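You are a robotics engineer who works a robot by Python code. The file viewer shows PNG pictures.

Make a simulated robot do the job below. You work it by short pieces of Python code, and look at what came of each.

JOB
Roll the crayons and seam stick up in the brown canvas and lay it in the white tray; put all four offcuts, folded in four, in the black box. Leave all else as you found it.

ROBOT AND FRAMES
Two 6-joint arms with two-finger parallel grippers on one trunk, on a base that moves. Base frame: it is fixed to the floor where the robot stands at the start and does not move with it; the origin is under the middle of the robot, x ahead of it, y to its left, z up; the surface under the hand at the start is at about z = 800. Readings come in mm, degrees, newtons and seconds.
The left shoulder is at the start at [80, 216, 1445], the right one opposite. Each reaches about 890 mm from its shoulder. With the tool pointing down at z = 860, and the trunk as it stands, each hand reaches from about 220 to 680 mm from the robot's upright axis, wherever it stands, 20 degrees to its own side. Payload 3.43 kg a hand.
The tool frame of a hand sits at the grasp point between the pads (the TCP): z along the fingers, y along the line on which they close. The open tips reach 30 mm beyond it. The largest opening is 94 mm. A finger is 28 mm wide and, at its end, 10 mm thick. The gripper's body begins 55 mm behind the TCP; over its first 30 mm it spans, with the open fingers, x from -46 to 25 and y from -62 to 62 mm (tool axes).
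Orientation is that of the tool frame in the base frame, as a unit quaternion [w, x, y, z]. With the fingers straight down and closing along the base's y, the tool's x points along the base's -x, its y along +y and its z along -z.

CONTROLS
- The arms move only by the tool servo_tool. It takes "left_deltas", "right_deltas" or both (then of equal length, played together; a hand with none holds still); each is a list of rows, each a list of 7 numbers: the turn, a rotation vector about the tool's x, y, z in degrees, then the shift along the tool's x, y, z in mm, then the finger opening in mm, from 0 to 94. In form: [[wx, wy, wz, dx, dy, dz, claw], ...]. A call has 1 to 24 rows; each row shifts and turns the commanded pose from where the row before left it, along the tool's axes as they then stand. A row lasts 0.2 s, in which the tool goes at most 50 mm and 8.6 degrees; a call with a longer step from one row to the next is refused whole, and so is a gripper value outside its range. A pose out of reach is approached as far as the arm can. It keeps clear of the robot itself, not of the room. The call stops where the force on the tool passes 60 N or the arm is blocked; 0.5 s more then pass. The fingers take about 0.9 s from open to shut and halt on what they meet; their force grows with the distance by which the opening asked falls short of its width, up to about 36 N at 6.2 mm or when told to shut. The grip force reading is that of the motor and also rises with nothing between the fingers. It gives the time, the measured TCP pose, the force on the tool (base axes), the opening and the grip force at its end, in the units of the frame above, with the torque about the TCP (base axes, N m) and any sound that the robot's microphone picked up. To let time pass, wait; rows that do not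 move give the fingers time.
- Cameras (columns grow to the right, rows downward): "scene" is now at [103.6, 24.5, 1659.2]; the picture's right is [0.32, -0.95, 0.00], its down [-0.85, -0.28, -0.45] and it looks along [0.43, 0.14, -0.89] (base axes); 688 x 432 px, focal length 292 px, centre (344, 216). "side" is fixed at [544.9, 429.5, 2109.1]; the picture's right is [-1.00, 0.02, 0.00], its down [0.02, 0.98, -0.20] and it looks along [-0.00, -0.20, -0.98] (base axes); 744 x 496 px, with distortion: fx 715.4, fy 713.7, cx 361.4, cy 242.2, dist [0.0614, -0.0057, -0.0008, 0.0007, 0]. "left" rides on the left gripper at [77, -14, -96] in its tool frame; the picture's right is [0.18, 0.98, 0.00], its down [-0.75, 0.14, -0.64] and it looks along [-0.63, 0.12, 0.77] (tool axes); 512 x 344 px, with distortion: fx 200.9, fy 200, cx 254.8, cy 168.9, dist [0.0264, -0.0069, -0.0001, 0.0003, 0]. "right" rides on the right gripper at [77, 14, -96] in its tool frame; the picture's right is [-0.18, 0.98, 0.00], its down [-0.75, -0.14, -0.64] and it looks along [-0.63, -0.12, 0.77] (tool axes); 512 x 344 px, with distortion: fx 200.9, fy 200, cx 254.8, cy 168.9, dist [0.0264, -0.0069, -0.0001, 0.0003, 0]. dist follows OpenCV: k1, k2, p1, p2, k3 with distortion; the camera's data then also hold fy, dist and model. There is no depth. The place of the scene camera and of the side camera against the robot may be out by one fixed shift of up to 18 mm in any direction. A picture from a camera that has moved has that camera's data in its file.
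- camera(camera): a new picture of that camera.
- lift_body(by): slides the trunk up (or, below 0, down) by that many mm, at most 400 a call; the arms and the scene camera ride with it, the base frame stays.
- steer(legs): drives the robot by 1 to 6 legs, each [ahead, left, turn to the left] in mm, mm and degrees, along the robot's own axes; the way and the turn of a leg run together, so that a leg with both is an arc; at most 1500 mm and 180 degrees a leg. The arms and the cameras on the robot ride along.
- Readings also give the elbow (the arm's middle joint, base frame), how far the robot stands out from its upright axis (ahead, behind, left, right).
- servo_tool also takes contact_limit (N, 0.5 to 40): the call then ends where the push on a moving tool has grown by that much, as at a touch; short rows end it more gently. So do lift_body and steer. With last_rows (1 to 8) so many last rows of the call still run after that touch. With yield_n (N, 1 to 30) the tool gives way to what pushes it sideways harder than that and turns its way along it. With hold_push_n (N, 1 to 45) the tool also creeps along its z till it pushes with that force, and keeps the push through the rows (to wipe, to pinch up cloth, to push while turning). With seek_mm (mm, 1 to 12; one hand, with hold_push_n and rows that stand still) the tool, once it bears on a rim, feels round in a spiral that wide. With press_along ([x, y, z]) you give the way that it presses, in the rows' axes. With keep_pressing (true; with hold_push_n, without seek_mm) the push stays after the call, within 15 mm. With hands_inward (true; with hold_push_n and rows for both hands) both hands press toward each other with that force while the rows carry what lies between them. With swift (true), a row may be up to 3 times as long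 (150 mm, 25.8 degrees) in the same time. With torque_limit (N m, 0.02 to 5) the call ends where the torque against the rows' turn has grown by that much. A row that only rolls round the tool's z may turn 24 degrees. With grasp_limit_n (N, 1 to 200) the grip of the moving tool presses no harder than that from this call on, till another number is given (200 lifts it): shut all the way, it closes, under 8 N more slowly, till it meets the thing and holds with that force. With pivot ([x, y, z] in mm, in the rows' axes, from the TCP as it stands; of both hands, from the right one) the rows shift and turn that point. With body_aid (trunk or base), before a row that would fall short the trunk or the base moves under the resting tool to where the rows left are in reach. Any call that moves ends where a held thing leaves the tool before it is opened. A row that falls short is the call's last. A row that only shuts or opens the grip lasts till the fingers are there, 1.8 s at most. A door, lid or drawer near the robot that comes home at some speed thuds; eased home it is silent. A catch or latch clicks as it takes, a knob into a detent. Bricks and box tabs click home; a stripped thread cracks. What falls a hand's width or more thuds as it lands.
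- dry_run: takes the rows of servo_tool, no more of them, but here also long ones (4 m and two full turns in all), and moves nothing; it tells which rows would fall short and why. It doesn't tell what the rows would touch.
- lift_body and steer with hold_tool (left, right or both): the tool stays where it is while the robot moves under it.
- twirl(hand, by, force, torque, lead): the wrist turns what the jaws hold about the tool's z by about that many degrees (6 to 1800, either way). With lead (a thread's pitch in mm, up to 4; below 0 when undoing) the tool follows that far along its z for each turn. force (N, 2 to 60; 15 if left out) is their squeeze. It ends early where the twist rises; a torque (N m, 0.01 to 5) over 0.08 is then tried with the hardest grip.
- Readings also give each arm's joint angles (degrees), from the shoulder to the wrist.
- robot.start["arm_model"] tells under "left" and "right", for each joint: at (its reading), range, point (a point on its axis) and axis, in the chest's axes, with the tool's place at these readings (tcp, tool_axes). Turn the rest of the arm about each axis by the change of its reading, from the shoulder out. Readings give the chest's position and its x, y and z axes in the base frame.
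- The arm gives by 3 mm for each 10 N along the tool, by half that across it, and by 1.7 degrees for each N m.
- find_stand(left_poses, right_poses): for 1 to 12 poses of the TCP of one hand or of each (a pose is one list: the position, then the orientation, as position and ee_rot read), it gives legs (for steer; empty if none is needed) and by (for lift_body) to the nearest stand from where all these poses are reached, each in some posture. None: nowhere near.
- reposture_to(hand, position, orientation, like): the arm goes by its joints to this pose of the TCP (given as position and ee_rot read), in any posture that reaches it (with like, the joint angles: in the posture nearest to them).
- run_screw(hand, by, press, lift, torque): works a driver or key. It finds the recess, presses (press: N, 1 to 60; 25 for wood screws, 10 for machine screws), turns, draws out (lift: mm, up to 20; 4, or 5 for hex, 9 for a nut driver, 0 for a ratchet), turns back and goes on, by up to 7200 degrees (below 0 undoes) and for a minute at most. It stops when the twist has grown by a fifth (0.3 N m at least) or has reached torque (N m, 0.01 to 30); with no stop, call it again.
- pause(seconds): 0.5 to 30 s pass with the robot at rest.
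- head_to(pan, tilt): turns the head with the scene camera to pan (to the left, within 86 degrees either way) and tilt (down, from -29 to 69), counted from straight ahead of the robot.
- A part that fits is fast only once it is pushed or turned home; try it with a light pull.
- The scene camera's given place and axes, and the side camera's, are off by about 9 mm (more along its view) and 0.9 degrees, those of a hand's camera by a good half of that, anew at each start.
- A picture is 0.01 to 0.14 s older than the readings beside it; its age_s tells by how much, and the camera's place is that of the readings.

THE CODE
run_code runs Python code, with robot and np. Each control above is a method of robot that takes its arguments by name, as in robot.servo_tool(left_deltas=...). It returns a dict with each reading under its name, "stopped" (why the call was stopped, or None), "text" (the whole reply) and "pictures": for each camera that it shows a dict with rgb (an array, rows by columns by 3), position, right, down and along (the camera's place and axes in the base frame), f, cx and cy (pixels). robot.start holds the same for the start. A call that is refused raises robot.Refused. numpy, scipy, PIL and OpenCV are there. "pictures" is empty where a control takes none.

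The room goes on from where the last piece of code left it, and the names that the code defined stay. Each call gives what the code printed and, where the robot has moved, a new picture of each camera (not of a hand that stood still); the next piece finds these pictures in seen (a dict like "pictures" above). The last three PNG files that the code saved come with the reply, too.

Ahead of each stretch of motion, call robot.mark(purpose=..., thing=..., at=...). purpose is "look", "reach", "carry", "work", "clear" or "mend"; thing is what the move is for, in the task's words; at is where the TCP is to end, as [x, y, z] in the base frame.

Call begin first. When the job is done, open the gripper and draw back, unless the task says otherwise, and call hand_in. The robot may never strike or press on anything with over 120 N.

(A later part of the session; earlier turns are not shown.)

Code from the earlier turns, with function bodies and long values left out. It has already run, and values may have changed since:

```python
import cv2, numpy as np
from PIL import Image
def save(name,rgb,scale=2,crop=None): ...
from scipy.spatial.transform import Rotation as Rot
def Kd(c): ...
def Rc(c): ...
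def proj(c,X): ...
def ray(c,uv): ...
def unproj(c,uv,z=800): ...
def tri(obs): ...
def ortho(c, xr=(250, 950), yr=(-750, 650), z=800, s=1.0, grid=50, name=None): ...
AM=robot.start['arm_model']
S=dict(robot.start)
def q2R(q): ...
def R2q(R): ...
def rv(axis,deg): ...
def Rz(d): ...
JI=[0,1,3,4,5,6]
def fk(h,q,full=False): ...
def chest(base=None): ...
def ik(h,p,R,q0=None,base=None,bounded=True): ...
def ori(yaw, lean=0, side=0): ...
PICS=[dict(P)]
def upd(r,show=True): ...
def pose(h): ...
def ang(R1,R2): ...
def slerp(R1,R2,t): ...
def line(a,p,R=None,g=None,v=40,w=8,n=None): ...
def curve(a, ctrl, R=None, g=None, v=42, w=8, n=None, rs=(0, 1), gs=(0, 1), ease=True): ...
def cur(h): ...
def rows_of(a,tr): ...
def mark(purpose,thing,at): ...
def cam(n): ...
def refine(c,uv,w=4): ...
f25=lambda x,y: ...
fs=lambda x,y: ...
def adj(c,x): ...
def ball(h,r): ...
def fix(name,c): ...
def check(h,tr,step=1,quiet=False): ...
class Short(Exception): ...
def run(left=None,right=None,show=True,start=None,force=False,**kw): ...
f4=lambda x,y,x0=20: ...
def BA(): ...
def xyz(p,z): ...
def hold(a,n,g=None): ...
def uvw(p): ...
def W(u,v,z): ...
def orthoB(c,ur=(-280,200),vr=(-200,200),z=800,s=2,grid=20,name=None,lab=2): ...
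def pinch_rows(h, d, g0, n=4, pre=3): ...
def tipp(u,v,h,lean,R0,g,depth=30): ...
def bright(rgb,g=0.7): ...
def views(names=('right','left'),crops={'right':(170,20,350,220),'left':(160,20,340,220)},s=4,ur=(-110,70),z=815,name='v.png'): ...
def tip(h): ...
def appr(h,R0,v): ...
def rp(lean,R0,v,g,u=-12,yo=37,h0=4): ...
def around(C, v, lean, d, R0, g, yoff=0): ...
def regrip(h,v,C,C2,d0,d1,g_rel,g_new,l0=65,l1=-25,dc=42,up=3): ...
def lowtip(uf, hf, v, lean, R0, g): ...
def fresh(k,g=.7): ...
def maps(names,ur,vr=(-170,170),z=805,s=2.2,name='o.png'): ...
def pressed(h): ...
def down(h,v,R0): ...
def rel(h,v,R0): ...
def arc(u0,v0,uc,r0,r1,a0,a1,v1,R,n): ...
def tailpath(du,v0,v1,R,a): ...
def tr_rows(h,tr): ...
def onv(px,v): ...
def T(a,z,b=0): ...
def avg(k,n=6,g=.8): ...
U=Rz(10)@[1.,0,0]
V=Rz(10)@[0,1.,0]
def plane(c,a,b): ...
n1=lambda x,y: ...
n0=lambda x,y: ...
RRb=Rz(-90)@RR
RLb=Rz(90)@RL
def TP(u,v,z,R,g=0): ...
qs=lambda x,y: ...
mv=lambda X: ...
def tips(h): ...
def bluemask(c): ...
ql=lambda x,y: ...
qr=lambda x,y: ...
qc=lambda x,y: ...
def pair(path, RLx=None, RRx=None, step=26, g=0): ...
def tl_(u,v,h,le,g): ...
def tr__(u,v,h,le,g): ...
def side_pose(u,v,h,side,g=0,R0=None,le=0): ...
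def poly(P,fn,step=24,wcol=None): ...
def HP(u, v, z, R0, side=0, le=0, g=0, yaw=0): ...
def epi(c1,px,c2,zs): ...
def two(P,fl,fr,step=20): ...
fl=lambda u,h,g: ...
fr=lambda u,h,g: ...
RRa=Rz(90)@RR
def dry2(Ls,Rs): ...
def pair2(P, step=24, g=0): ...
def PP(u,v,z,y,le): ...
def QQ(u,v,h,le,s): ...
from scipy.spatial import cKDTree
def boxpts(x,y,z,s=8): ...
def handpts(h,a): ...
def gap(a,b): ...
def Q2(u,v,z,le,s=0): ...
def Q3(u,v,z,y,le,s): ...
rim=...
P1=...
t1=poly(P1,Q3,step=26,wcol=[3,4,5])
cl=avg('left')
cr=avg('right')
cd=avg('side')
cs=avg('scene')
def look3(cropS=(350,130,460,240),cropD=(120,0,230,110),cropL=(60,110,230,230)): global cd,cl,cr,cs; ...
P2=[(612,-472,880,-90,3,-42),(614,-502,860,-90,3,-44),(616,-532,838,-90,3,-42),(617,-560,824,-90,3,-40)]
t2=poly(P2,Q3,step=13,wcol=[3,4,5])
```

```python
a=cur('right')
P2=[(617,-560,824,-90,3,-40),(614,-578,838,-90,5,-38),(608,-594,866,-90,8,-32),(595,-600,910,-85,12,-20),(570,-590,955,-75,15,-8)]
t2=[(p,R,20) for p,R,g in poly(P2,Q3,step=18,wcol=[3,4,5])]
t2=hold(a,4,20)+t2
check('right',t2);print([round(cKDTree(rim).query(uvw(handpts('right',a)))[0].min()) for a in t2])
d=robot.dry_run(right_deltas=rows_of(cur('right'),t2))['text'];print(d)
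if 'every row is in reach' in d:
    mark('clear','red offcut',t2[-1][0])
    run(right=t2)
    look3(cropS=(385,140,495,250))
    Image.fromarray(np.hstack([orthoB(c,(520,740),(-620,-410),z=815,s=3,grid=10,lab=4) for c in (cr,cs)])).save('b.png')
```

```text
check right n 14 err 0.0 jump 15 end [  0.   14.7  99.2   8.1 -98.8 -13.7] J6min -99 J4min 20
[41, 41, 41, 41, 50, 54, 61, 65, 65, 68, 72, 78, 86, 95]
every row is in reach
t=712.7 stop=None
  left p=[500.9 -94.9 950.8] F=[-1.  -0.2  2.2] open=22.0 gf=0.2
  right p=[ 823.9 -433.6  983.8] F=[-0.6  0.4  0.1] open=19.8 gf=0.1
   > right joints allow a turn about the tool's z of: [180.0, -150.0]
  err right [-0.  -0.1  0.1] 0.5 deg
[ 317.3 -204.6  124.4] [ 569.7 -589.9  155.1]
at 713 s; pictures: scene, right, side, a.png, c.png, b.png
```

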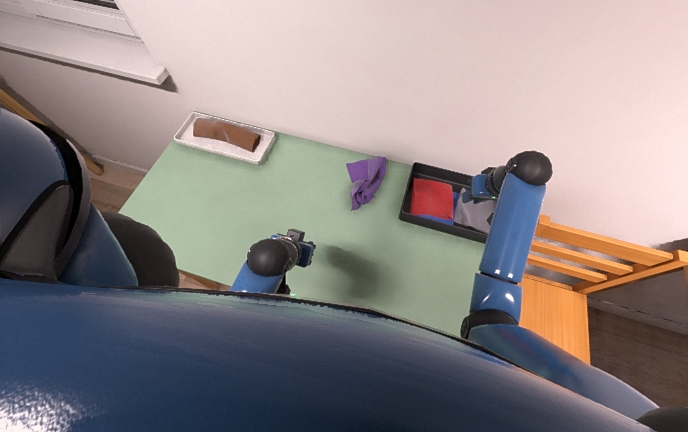

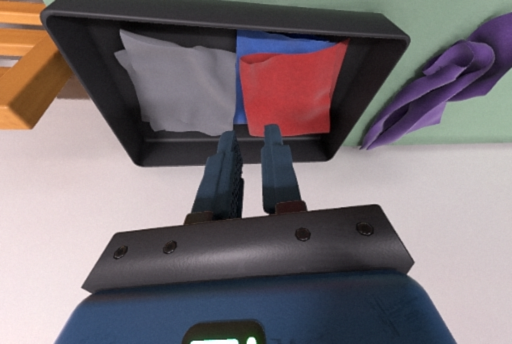

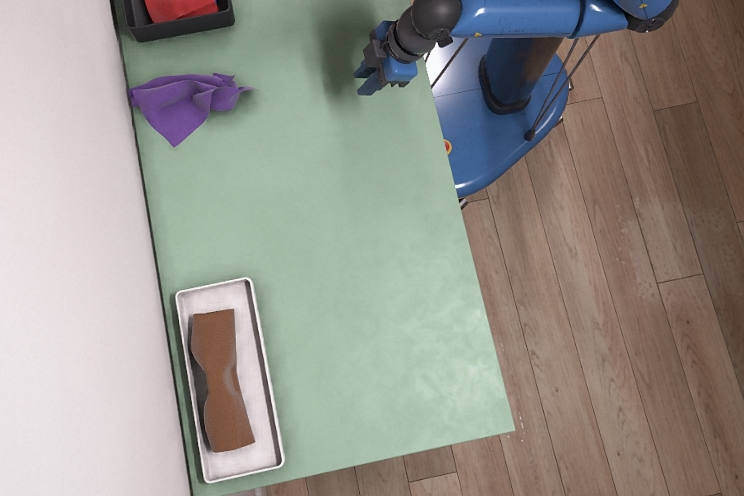

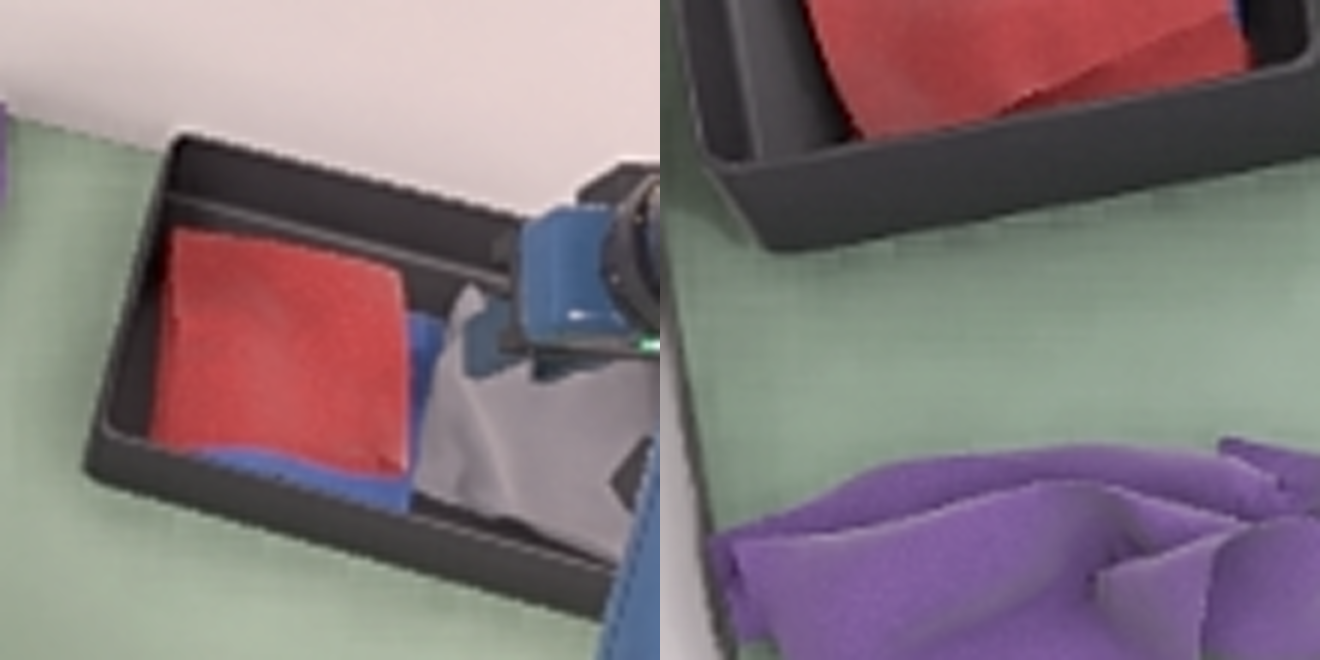

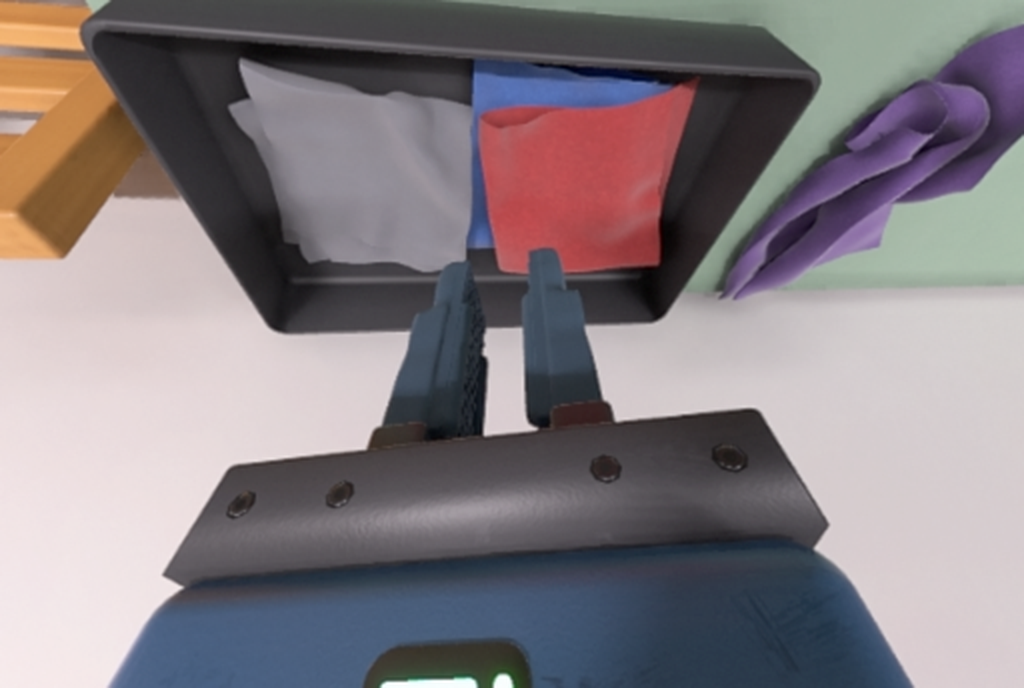

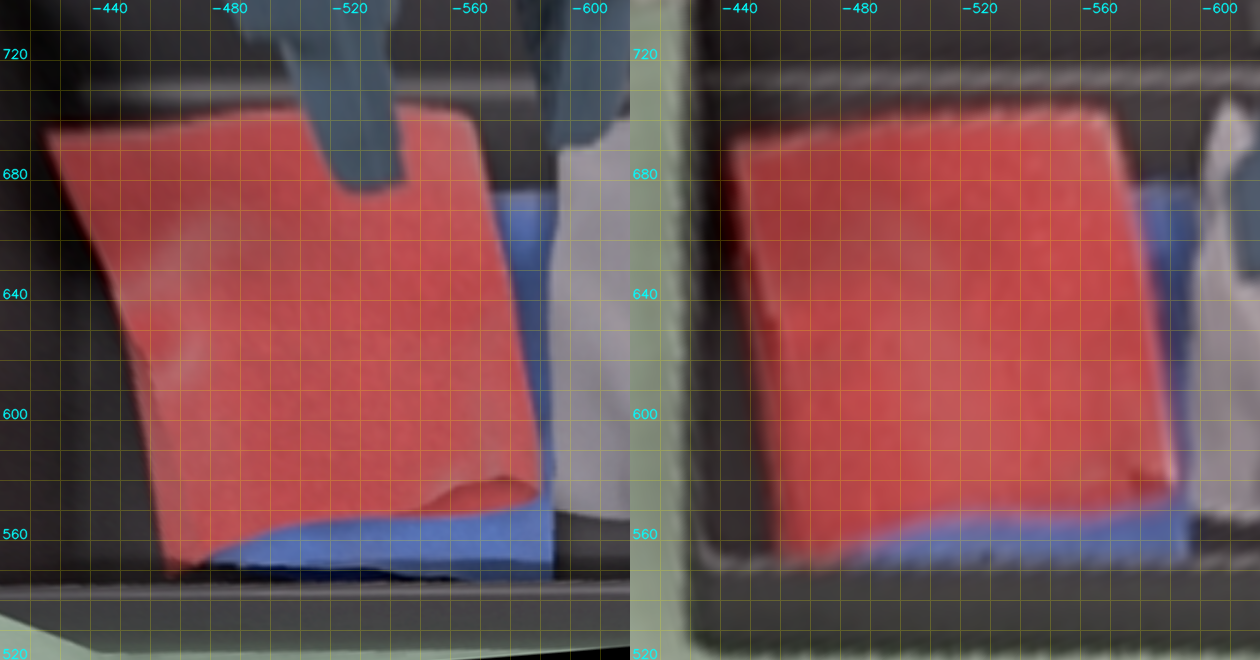

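```python
cd=avg('side',10);cs=avg('scene',10);cr=avg('right',8);cl=avg('left',8)
save('a.png',cd['rgb'],9,(120,60,265,155))
save('b.png',cs['rgb'],14,(335,145,400,220))
A_=cv2.resize(cr['rgb'][0:160,350:512],None,fx=5,fy=5,interpolation=cv2.INTER_CUBIC);B_=cv2.resize(cl['rgb'][115:195,165:245],None,fx=10,fy=10,interpolation=cv2.INTER_CUBIC)
save('c.png',np.hstack([A_,B_]),1)
```

```text
at 713 s; pictures: a.png, b.png, c.png
```

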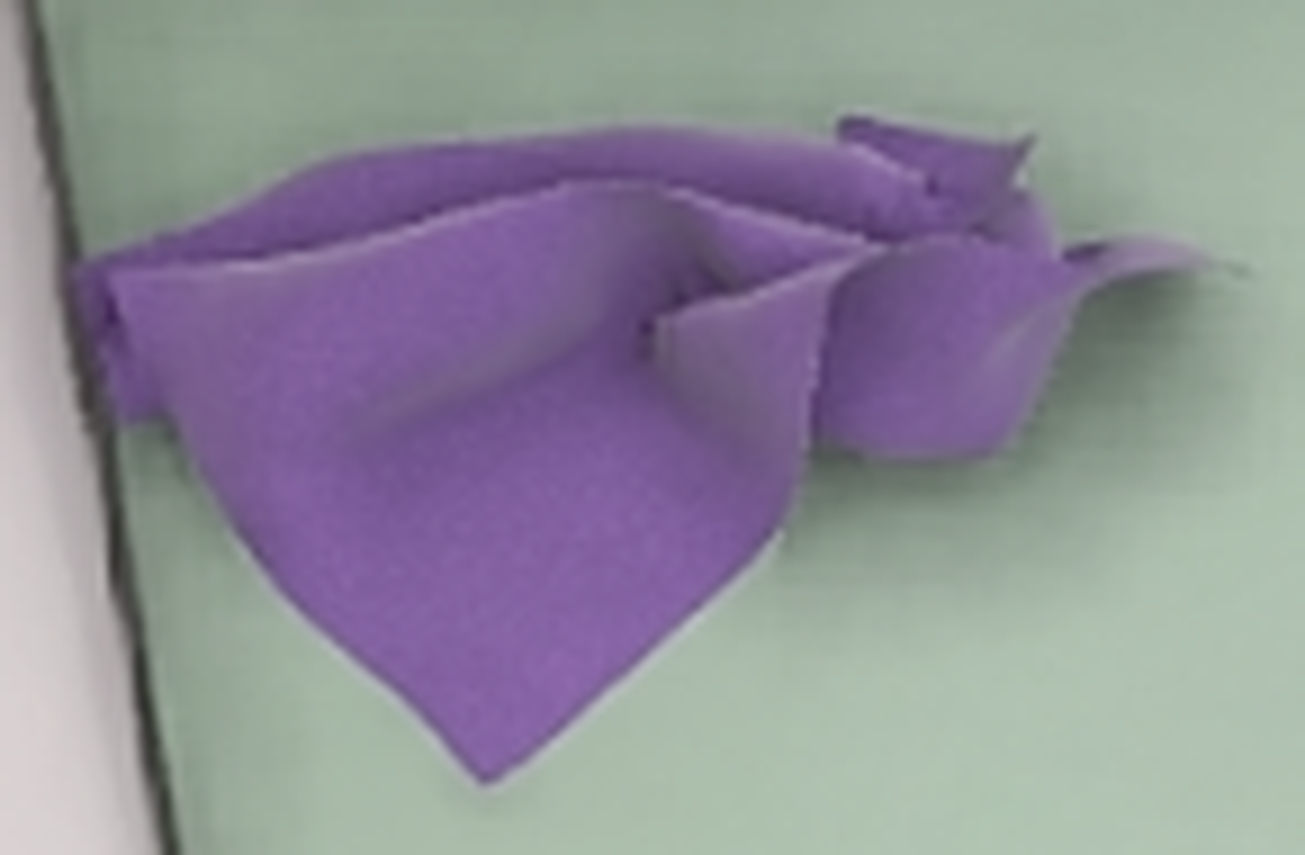

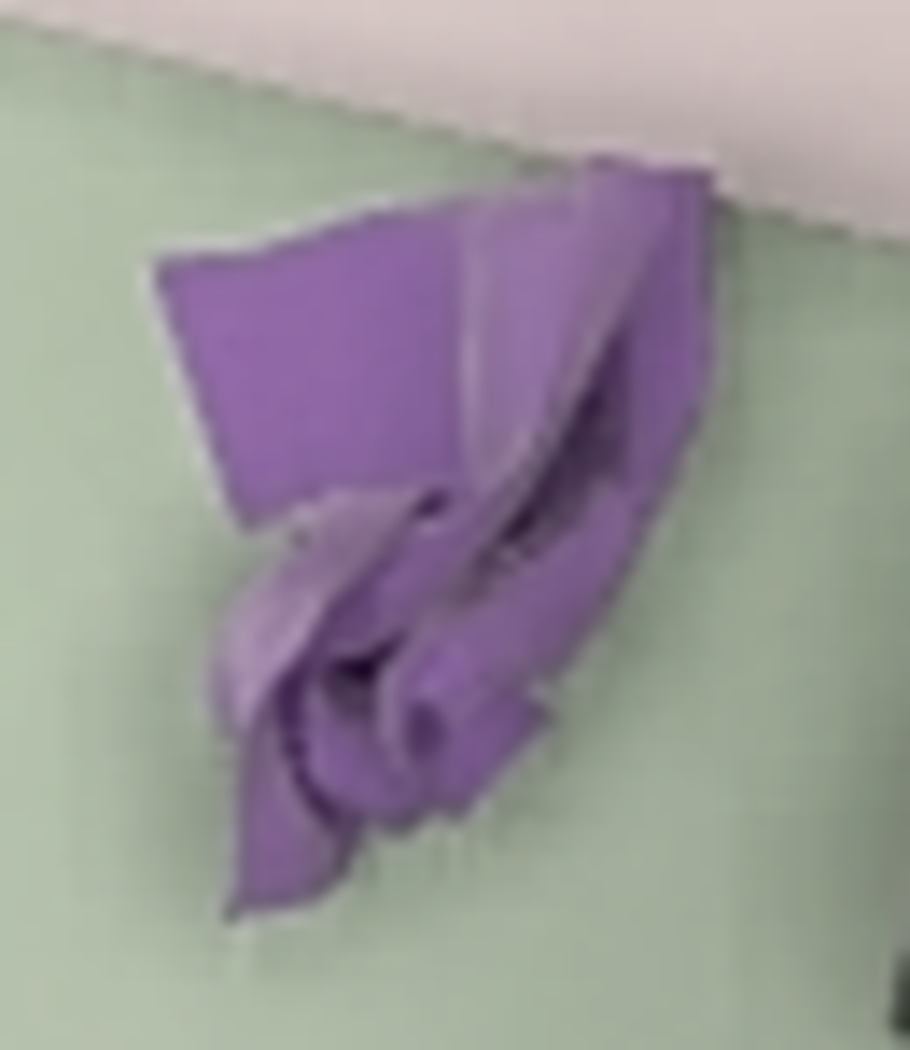

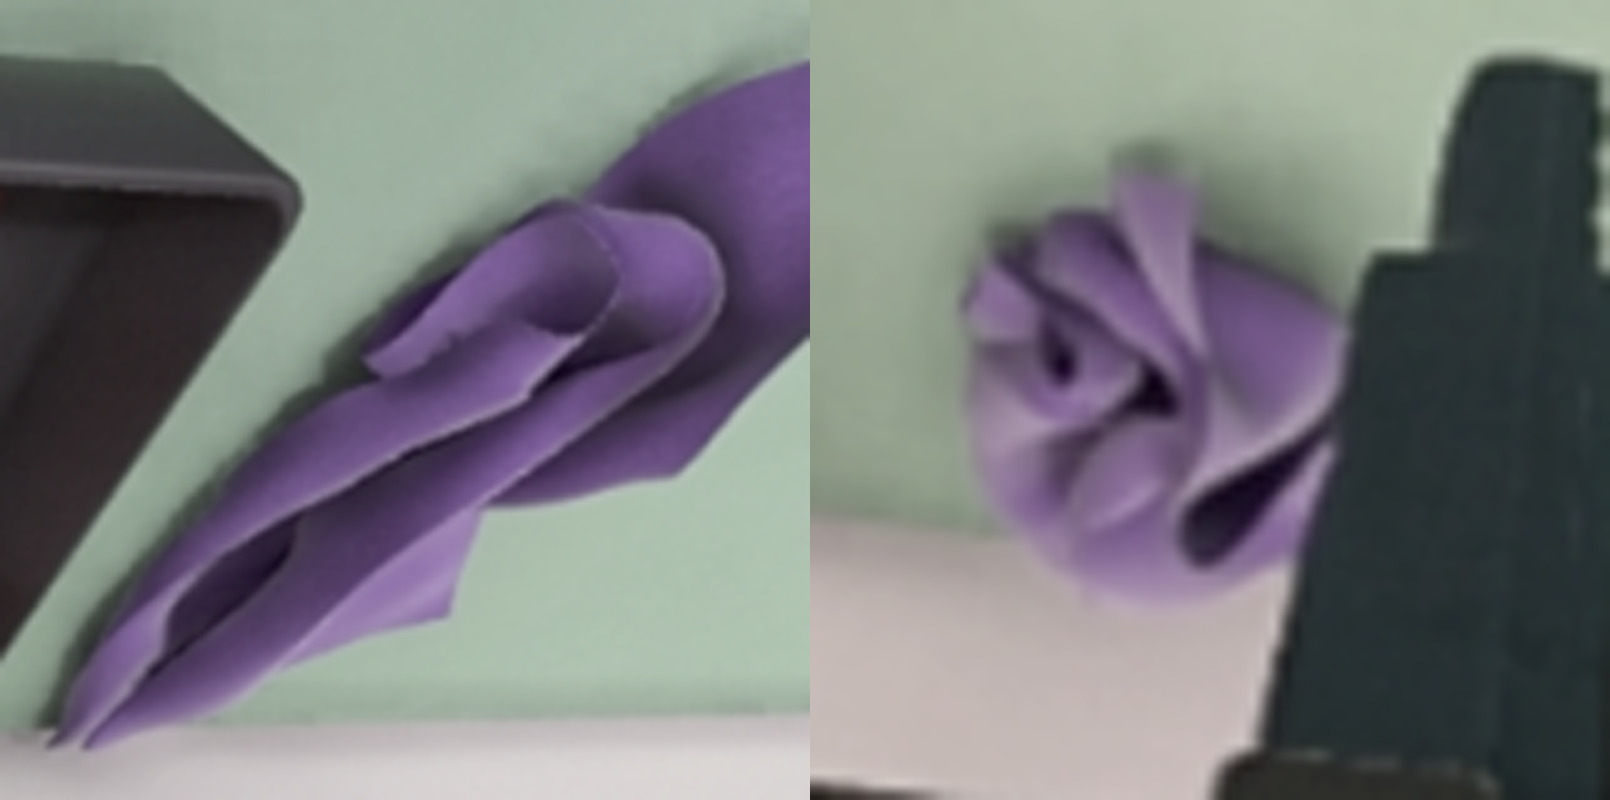

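```python
sd=lambda x,y:(120+x/9-.5,60+y/9-.5);sc=lambda x,y:(335+x/14-.5,145+y/14-.5);rc=lambda x,y:(350+x/5-.5,y/5-.5);lc=lambda x,y:(165+(x-810)/10-.5,115+y/10-.5)
print('F side',uvw(unproj(cd,[sd(487,787),sd(780,535),sd(235,532)],801)))
print('F scene',uvw(unproj(cs,[sc(152,258),sc(245,530)],801)))
print('F right',uvw(unproj(cr,[rc(452,615)],801)))
for nm,obs in (('F',[(cd,sd(487,787)),(cs,sc(152,258)),(cr,rc(452,615))]),('T',[(cd,sd(1250,272)),(cs,sc(228,920))]),('T l',[(cd,sd(1250,272)),(cl,lc(1185,175))]),('T l2',[(cd,sd(1250,272)),(cl,lc(1120,170))])):
    X,e=tri(obs);print(nm,uvw(X),e)
for le in (0,10,20,30):
    p,R,_=HP(690,-215,803,RLb,0,le);print(le,*ik('left',p,R))
for le in (20,35,50):
    p,R,_=HP(525,-280,815,RRb,0,le);print(le,*ik('right',p,R))
```

```text
F side [[ 685.6 -201.   801. ]
 [ 615.4 -245.2  801. ]
 [ 729.3 -268.1  801. ]]
F scene [[ 689.2 -201.1  801. ]
 [ 617.9 -248.1  801. ]]
F right [[ 685.2 -197.9  801. ]]
F [[ 685.3 -200.8  803.2]] [array([-0.1, -0.3]), array([-0.4,  0.4]), array([-0.6,  0.8])]
T [[ 505.2 -278.5  816.1]] [array([-0.1, -0.1]), array([-0.1,  0.1])]
T l [[ 505.2 -279.4  813.5]] [array([0., 0.]), array([-0.,  0.])]
T l2 [[ 505.7 -286.   811.9]] [array([-0.7, -2.7]), array([ 2.9, -0.7])]
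0 [ -2.3  50.9   0.   12.5  -0.  -57.5   2.2] 33.40975592991204
10 [ -2.5  49.5   0.   12.5  -0.5 -50.5   2.6] 9.167612213711482
20 [ -2.6  36.1   0.   36.3  -1.1 -52.4   3. ] 2.848618845861287e-13
30 [ -2.8  27.3   0.   48.2  -1.9 -45.6   3.6] 3.805358758197367e-13
20 [-42.8  26.4   0.   55.3 -14.6 -67.5  46.9] 1.8554713457461684e-13
35 [-47.4  19.9   0.   60.2 -29.7 -58.6  58.4] 1.8090320586543253e-13
50 [-51.8  17.    0.   56.8 -51.2 -50.7  77.6] 1.8165924007509655e-13
at 713 s; pictures: none, as the robot has not moved
```

```python
def jpts(h,q):
    m=AM[h];pts=[np.array(x,float) for x in m['point']]+[np.array(m['tcp'],float)];ax=[np.array(x,float) for x in m['axis']]
    for j in range(len(ax)):
        d=np.radians(q[j]-m['at'][j])
        if np.linalg.norm(ax[j])<1e-6: continue
        Rj=Rot.from_rotvec(ax[j]/np.linalg.norm(ax[j])*d).as_matrix()
        for k in range(j+1,len(pts)): pts[k]=pts[j]+Rj@(pts[k]-pts[j])
        for k in range(j+1,len(ax)): ax[k]=Rj@ax[k]
    c,Rch=chest(None);return np.array([c+Rch@p for p in pts])
def armgap(a,b):
    qa=ik('left',a[0],a[1])[0];qb=ik('right',b[0],b[1])[0]
    def seg(P): return np.vstack([np.linspace(P[i],P[i+1],20) for i in range(1,len(P)-2)]+[np.linspace(P[-2],P[-2]+(P[-1]-P[-2])*.5,10)])
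    return cKDTree(seg(jpts('left',qa))).query(seg(jpts('right',qb)))[0].min()
print(uvw(jpts('left',S['left_joint angles'])),uvw(pose('left')[0]))
Fp=np.array([686,-200.5]);bis=np.array([-.213,-.977])
c_=Fp+bis*23
gl=HP(c_[0]+5,c_[1],807,RLb,0,22,22,yaw=-12);gr=HP(522,-281,810,RRb,-8,30,30,yaw=-8)
print(gap(gl,gr),armgap(gl,gr),ik('left',*gl[:2]),ik('right',*gr[:2]))
print('ref red',armgap(HP(347,-298.5,834,RLb,0,30,0),HP(396,-291,804,RRa,0,-3,56,yaw=4)))
```

```text
[[  75.3 -191.7 1528.2]
 [  75.4 -191.8 1426.3]
 [  10.1 -185.1 1339.6]
 [-112.7 -172.5 1114.9]
 [  -6.9 -183.3 1095.3]
 [ 204.9 -205.1 1131.3]
 [ 238.3 -204.9 1069.8]
 [ 302.6 -204.5  951.1]] [[ 303.  -204.6  950.8]]
15.798636037060279 112.09779214904498 (array([ -1.5,  32.7,   0. ,  42.5,   4.9, -53.7, -12.7]), 2.3632262740898728e-11) (array([-45.3,  19.4,   0. ,  61.7, -22.7, -58.6,  63.7]), 3.4185992477270817e-13)
ref red 103.92885520391825
at 713 s; pictures: none, as the robot has not moved
```

```python
aL=cur('left');aR=cur('right')
gl=HP(c_[0]+5,c_[1],807,RLb,0,22,22,yaw=-12);gr=HP(522,-281,810,RRb,-6,35,32,yaw=-8)
pl=gl[0]+[0,0,38];pr=gr[0]-55*gr[1][:,2]
tl=curve(aL,[W(480,-185,965),pl+[0,0,70]-20*U+15*V,pl],gl[1],22,n=14)
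tr=curve(aR,[W(450,-520,1000),pr+[0,0,70]-40*U-60*V,pr],gr[1],32,n=14)
check('left',tl);check('right',tr)
print(np.round([gap(a,b) for a,b in zip(tl,tr)]),np.round([armgap(a,b) for a,b in zip(tl,tr)]));print(dry2(tl,tr))
print([round(cKDTree(rim).query(uvw(handpts('right',a)))[0].min()) for a in tr])
```

```text
check left n 14 err 0.0 jump 9 end [ -1.5  29.8  54.7   4.4 -62.9 -11.9] J6min -85 J4min 55
check right n 14 err 0.0 jump 8 end [-50.7  13.7  76.4 -28.7 -68.3  66.3] J6min -98 J4min 76
[318. 289. 256. 222. 190. 156. 126.  99.  79.  77.  58.  51.  52.  52.] [417. 411. 399. 361. 323. 287. 256. 233. 200. 168. 141. 118. 102.  96.]
every row is in reach
[94, 92, 93, 94, 96, 95, 92, 86, 81, 84, 92, 101, 110, 117]
at 713 s; pictures: scene, side
```

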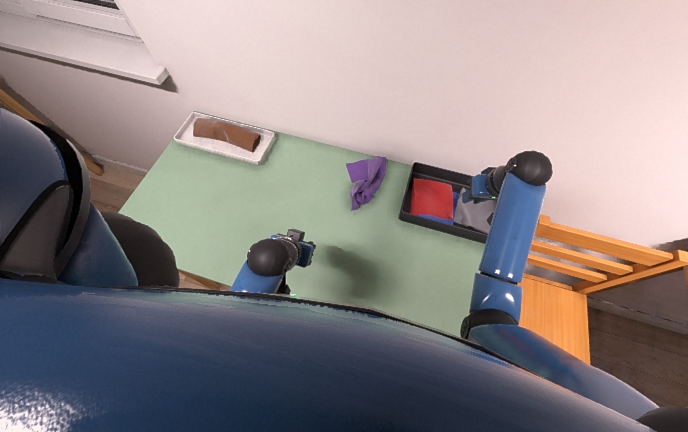

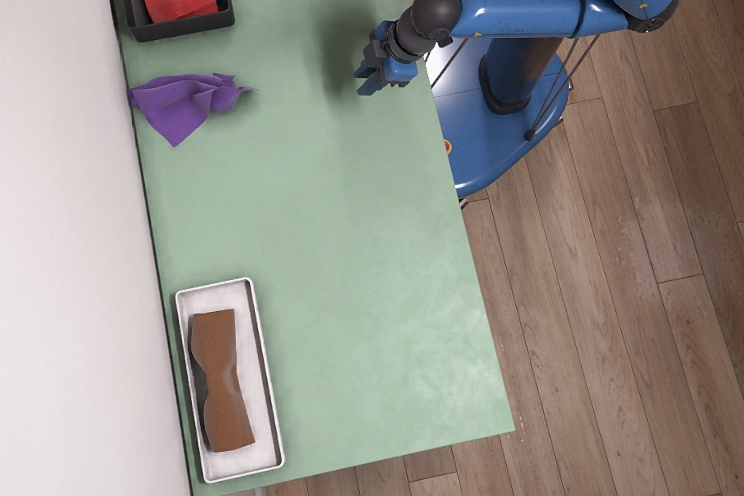

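```python
gr=HP(522,-281,812,RRb,-15,32,32,yaw=-4)
pr=gr[0]-55*gr[1][:,2]
tr=curve(aR,[W(450,-520,1000),pr+[0,0,70]-40*U-60*V,pr],gr[1],32,n=14)
check('right',tr)
print(np.round([gap(a,b) for a,b in zip(tl,tr)]),np.round([armgap(a,b) for a,b in zip(tl,tr)]),armgap(gl,gr),gap(gl,gr))
assert min(armgap(a,b) for a,b in zip(tl,tr))>110
mark('reach','purple offcut',pr)
run(left=tl,right=tr)
cl=avg('left');cr=avg('right');cd=avg('side');cs=avg('scene')
save('a.png',orthoB(cl,(600,750),(-300,-150),z=801,s=5,grid=10,lab=2),1);save('b.png',cl['rgb'],2);save('c.png',cr['rgb'],5,(150,60,350,230))
```

```text
check right n 14 err 0.0 jump 7 end [-45.    8.3  84.1 -17.  -61.5  57.5] J6min -99 J4min 84
[319. 292. 261. 229. 199. 167. 139. 115.  95.  89.  79.  68.  64.  62.] [418. 415. 404. 369. 333. 299. 269. 247. 225. 198. 176. 159. 147. 140.] 143.0694086574968 31.670985361018932
t=716.2 stop=None
  left p=[870.  -46.9 871.8] F=[ 0.3 -0.2  2.9] open=22.0 gf=0.0
  right p=[ 686.4 -156.1  880.4] F=[-0.5  0.4  0.2] open=32.9 gf=0.2
   > left joints allow a turn about the tool's z of: [160.0, -180.0]
   > right joints allow a turn about the tool's z of: [110.0, -230.0]
  err left [-0.2 -0.8 -1. ] 0.2 deg
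  err right [-0.6 -0.8 -1.2] 0.7 deg
at 716 s; pictures: scene, right, left, side, a.png, b.png, c.png
```

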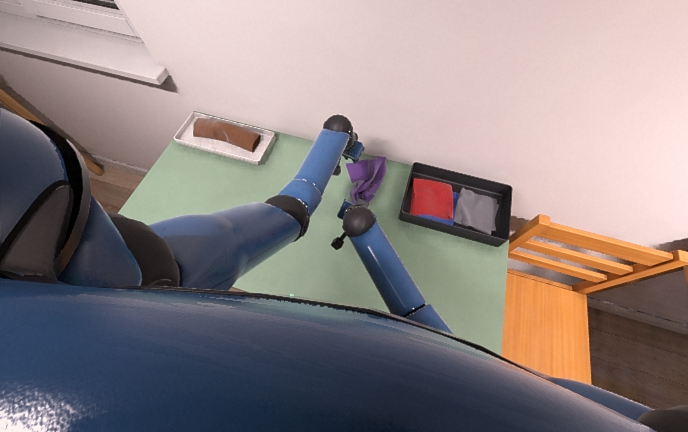

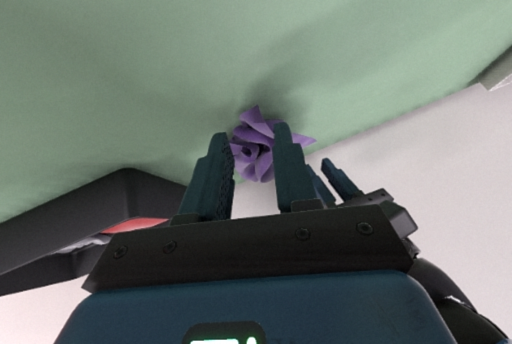

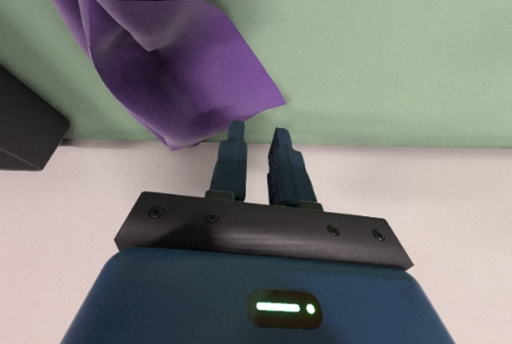

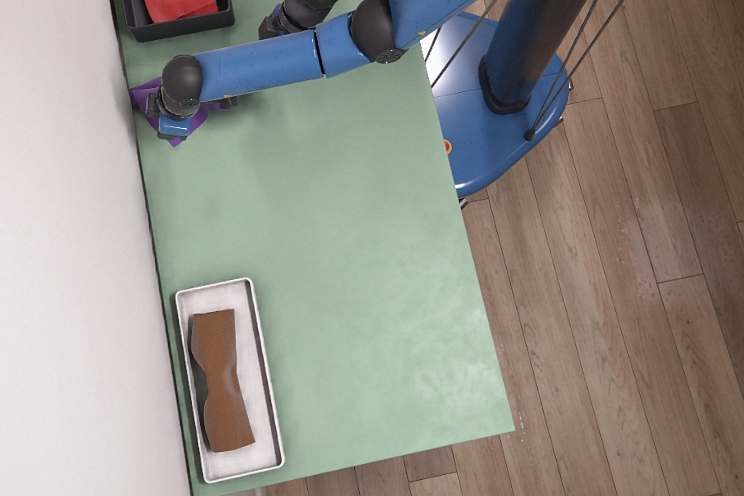

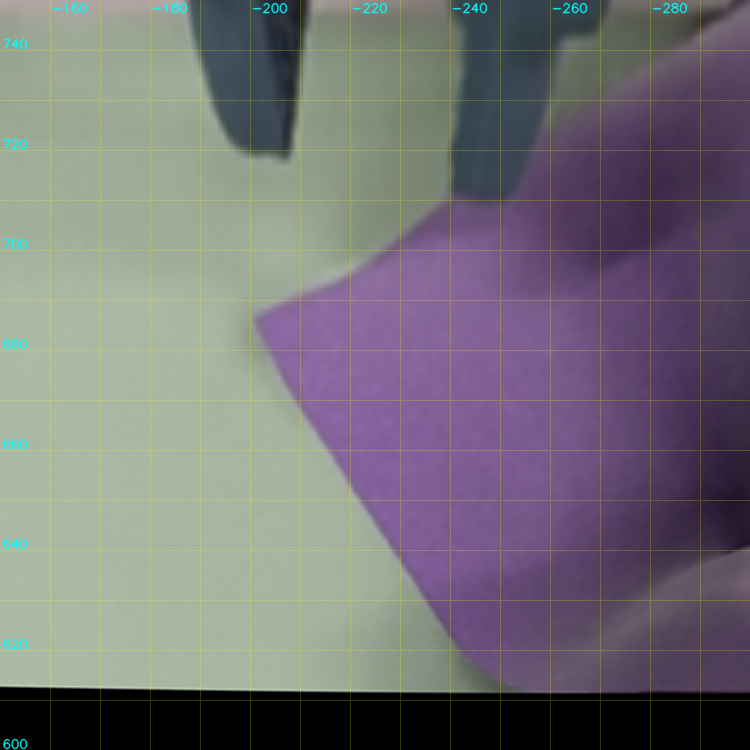

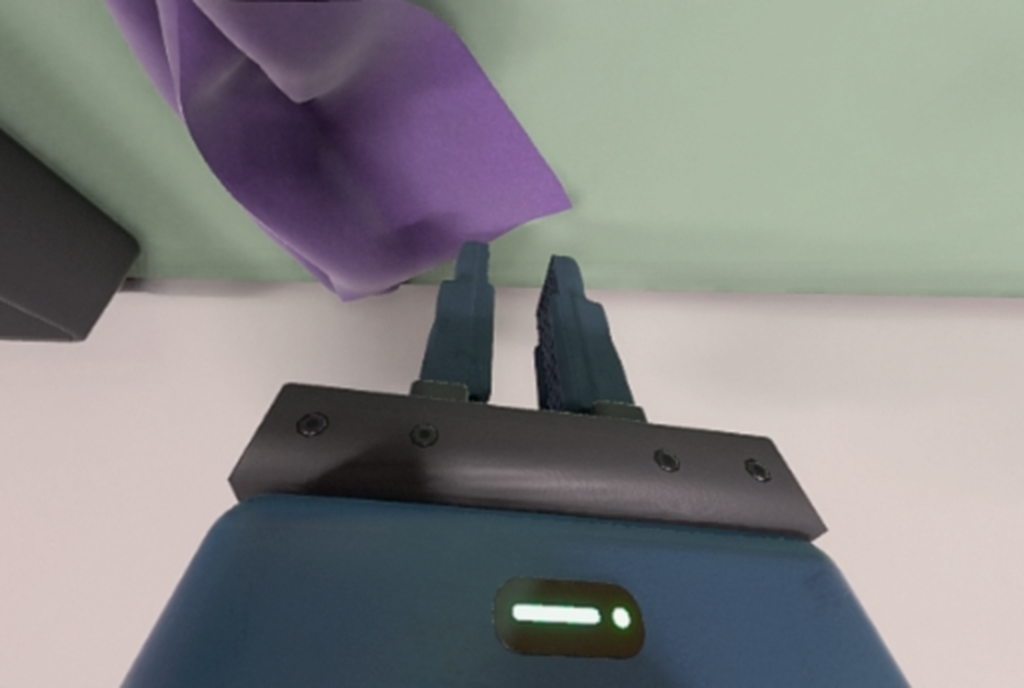

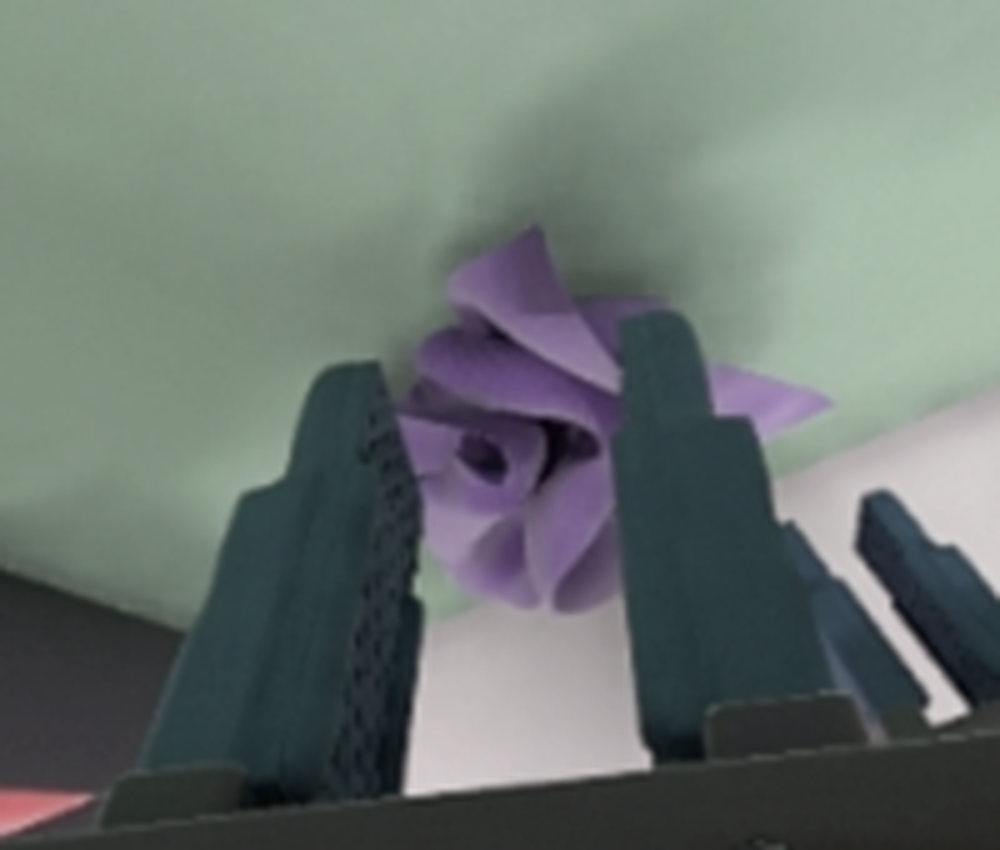

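```python
rz=lambda x,y:(150+x/5-.5,60+y/5-.5)
for nm,obs in (('T',[(cd,sd(1250,272)),(cr,rz(537,227))]),('low',[(cd,sd(1085,243)),(cr,rz(447,290))]),('up',[(cd,sd(1075,290)),(cr,rz(580,318))]),('up2',[(cd,sd(1060,262)),(cr,rz(620,372))])):
    X,e=tri(obs);print(nm,uvw(X),e, 'tool',(X-pose('right')[0])@pose('right')[1])
print(tip('right'))
old=[p for p in PICS[-8:] if 'right' in p]
save('a.png',PICS[-2]['side']['rgb'],9,(120,60,265,155))
```

```text
T [[ 504.8 -277.4  816.7]] [array([0.2, 0.3]), array([-0.4,  0.6])] tool [11.9  4.6 71.9]
low [[ 539.9 -299.4  796.9]] [array([0.2, 0.5]), array([-0.6,  0.8])] tool [-11.3 -19.5 103.3]
up [[ 541.4 -277.6  817. ]] [array([0.9, 1.6]), array([-1.9,  2.6])] tool [-18.9   6.7  91.6]
up2 [[ 541.7 -275.8  832.8]] [array([1.2, 2.3]), array([-2.8,  3.7])] tool [-27.   12.4  79.3]
[ 491.4 -291.7   55.9]
Traceback (most recent call last):
  File "code250", line 6, in <module>
    save('a.png',PICS[-2]['side']['rgb'],9,(120,60,265,155))
                 ~~~~^^^^
IndexError: list index out of range
at 716 s; pictures: none, as the robot has not moved
```

```python
aL=cur('left');aR=cur('right')
Fp=np.array([687,-200.5]);c_=Fp+bis*26+10*np.array([.977,-.213])
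gl=HP(c_[0],c_[1],808,RLb,0,22,24,yaw=-12);gr=HP(522,-283.5,813,RRb,-9,30,34,yaw=-6)
print(c_,armgap(gl,gr),gap(gl,gr),uvw(handpts('right',gr))[:,2].min())
tl=curve(aL,[gl[0]+[0,0,15],gl[0]],gl[1],24,n=5);tr=curve(aR,[gr[0]-20*gr[1][:,2],gr[0]],gr[1],34,n=5)
tr+=hold(gr,3,0)
mark('reach','purple offcut',gr[0])
run(left=tl,right=tr,show=False)
mark('work','purple offcut',gl[0])
run(left=pinch_rows('left',[0,0,0],24,n=3),hold_push_n=6,press_along=[float(x) for x in gl[1].T@np.array([0,0,-1.])])
cl=avg('left');cr=avg('right')
save('b.png',cl['rgb'],5,(150,40,350,210));save('c.png',cr['rgb'],5,(150,60,350,230));print(tip('left'),tip('right'))
```

```text
[ 691.2 -228. ] 119.5120165995861 22.014760911130505 801.2367131995869
t=722.2 stop=None
  left p=[876.3 -50.1 834.2] F=[-2.1  1.5  4.5] open=1.5 gf=34.4
  right p=[ 715.7 -140.2  838.4] F=[-0.8 -0.3  0.6] open=1.7 gf=36.8
   > left joints allow a turn about the tool's z of: [160.0, -180.0]
  err left [-0.4  0.  -1.3] 0.0 deg
[ 691.2 -227.9    6.3] [ 521.9 -284.1   12.7]
at 723 s; pictures: scene, right, left, side, b.png, c.png
```

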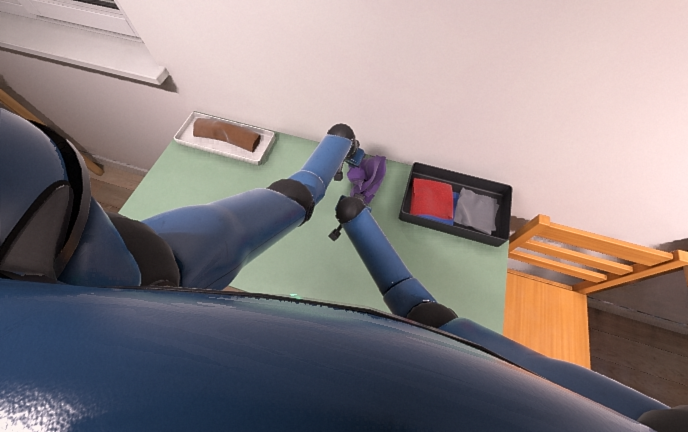

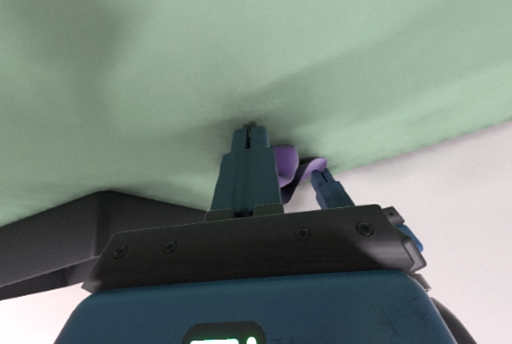

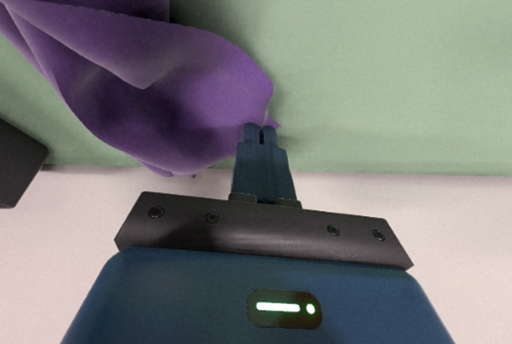

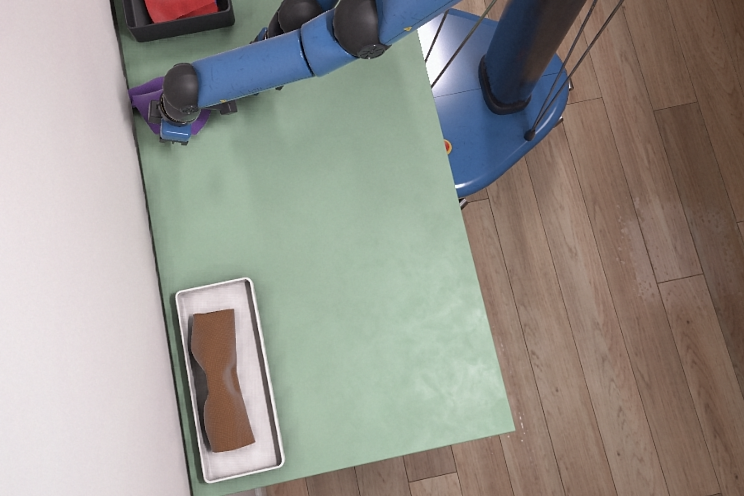

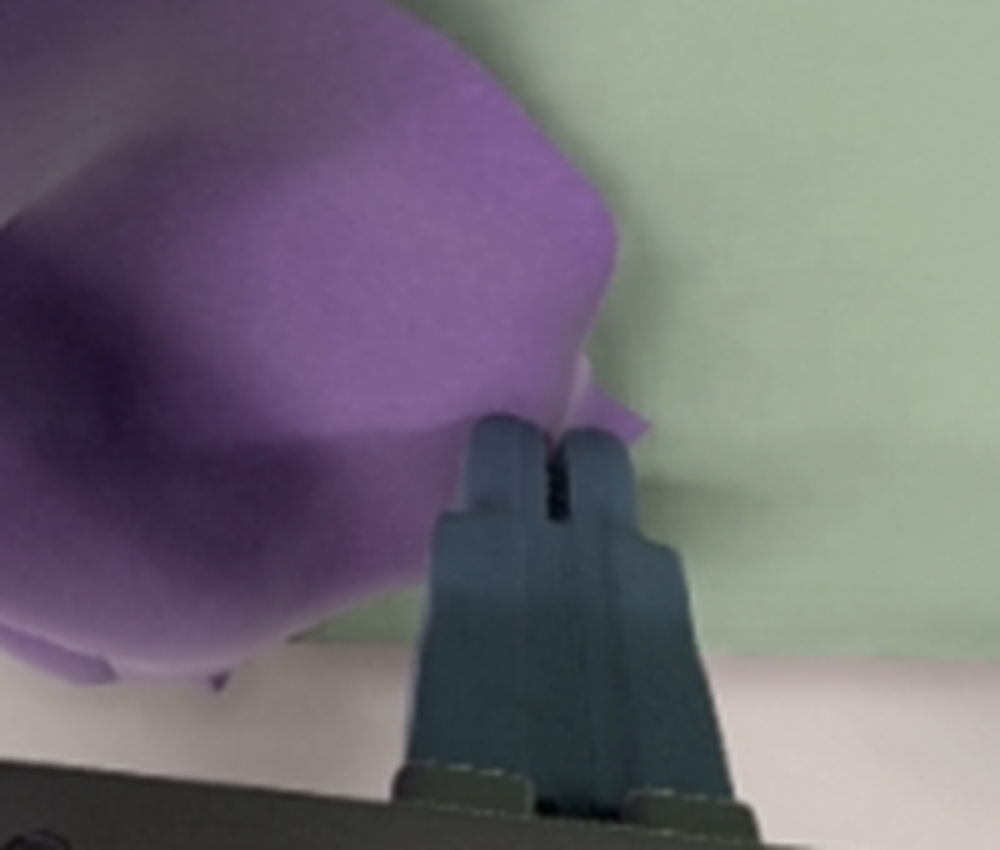

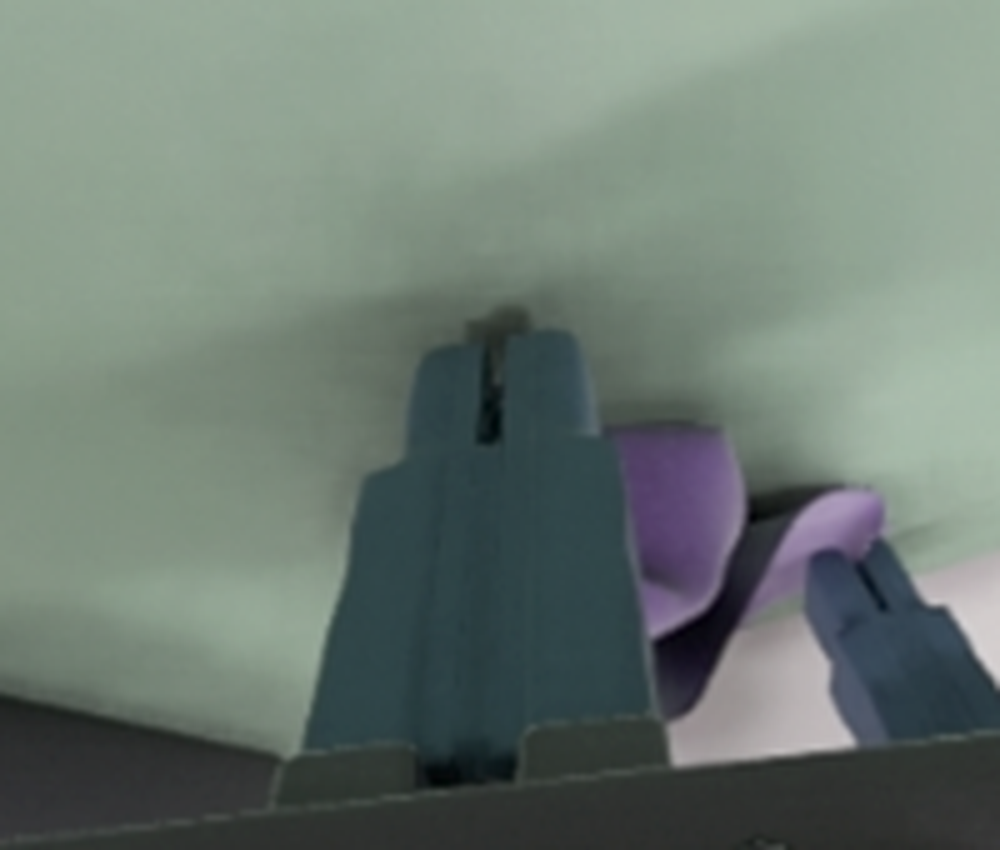

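```python
def HY(u,v,z,y,le,s,R0,g=0):
    R=rv(V,-le)@rv(U,-s)@Rz(y)@R0
    return (W(u,v,z)-30*R[:,2],R,g)
for z in (1000,1075):
  for le in (25,35,45):
    a=HY(570,-178,z,90,le,12,RLb);b=HY(570,-382,z,0,le,-12,RRb);b2=HY(570,-382,z,90,le,-12,RRb);b3=HY(570,-382,z,-90,le,-20,RRb)
    print(z,le,[(ik(h,*x[:2])[0][JI].round(0).tolist(),round(ik(h,*x[:2])[1])) for h,x in(('left',a),('right',b),('right',b3))],round(gap(a,b3)))
```

```text
1000 25 [([9.0, 12.0, 109.0, 16.0, -97.0, 84.0], 0), ([-26.0, 17.0, 101.0, 0.0, -91.0, 23.0], 0), ([-22.0, 16.0, 102.0, 10.0, -87.0, 110.0], 0)] 79
1000 35 [([10.0, 6.0, 113.0, 18.0, -86.0, 80.0], 0), ([-28.0, 12.0, 105.0, -5.0, -80.0, 24.0], 0), ([-24.0, 10.0, 106.0, 6.0, -77.0, 108.0], 0)] 79
1000 45 [([11.0, -0.0, 115.0, 20.0, -73.0, 76.0], 0), ([-30.0, 6.0, 107.0, -10.0, -68.0, 25.0], 0), ([-25.0, 5.0, 108.0, 1.0, -64.0, 107.0], 0)] 79
1075 25 [([9.0, 18.0, 115.0, 17.0, -110.0, 87.0], 0), ([-26.0, 23.0, 107.0, 0.0, -103.0, 23.0], 0), ([-22.0, 21.0, 109.0, 10.0, -99.0, 112.0], 0)] 79
1075 35 [([10.0, 11.0, 121.0, 18.0, -99.0, 84.0], 0), ([-28.0, 17.0, 112.0, -5.0, -93.0, 22.0], 0), ([-24.0, 15.0, 114.0, 6.0, -89.0, 109.0], 0)] 79
1075 45 [([11.0, 5.0, 124.0, 20.0, -86.0, 81.0], 0), ([-30.0, 11.0, 116.0, -10.0, -81.0, 23.0], 0), ([-25.0, 9.0, 117.0, 1.0, -78.0, 107.0], 0)] 79
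at 723 s; pictures: none, as the robot has not moved
```

```python
def way(a,wps,ns):
    out=[]
    for w,n in zip(wps,ns):
        out+=line(a,w[0],w[1],w[2],n=n);a=w
    return out
aL=pressed('left');aR=cur('right')
wl=[HY(682,-220,865,0,24,4,RLb),HY(642,-200,960,36,28,6,RLb),HY(594,-183,1040,72,33,10,RLb),HY(575,-178,1078,90,35,12,RLb)]
wr=[HY(520,-298,872,-4,30,-12,RRb),HY(535,-340,965,0,32,-14,RRb),HY(562,-370,1042,0,34,-14,RRb),HY(572,-378,1078,0,35,-14,RRb)]
ns=[4,5,5,3]
tl=way(aL,wl,ns);tr=way(aR,wr,ns)
check('left',tl);check('right',tr)
print(np.round([gap(a,b) for a,b in zip(tl,tr)]),np.round([armgap(a,b) for a,b in zip(tl,tr)]),np.round([np.linalg.norm(a[0]+30*a[1][:,2]-b[0]-30*b[1][:,2]) for a,b in zip(tl,tr)]))
assert min(armgap(a,b) for a,b in zip(tl,tr))>105 and min(gap(a,b) for a,b in zip(tl,tr))>12
mark('work','purple offcut',tr[-1][0])
run(left=tl,right=tr,start={'left':aL})
cl=avg('left');cr=avg('right');cd=avg('side');cs=avg('scene')
save('a.png',cs['rgb'],5,(280,90,480,260));save('b.png',cl['rgb'],2);save('c.png',cr['rgb'],2)
```

```text
check left n 17 err 0.0 jump 7 end [  9.6  12.3 119.9  17.7 -98.9  84.5] J6min -99 J4min 46
check right n 17 err 0.0 jump 5 end [-27.2  17.2 112.4  -2.3 -92.3  22. ] J6min -92 J4min 70
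[24. 26. 27. 29. 26. 25. 26. 29. 33. 38. 43. 48. 56. 67. 74. 83. 93.] [122. 128. 137. 145. 155. 167. 178. 191. 203. 207. 211. 216. 222. 230. 234. 239. 244.] [179. 179. 179. 180. 176. 174. 173. 174. 176. 175. 176. 179. 184. 190. 193. 196. 200.]
t=726.8 stop=None
  left p=[ 745.7  -17.4 1101.9] F=[-0.1  0.4 -0.1] open=1.5 gf=34.1
  right p=[ 781.2 -230.2 1100.8] F=[-1.1  0.   0.2] open=1.7 gf=36.5
   > left joints allow a turn about the tool's z of: [250.0, -80.0]
   > right joints allow a turn about the tool's z of: [150.0, -190.0]
  err left [-0.8  0.8 -0.1] 0.2 deg
  err right [ 0.4 -1.2 -1. ] 0.4 deg
at 728 s; pictures: scene, right, left, side, a.png, b.png, c.png
```

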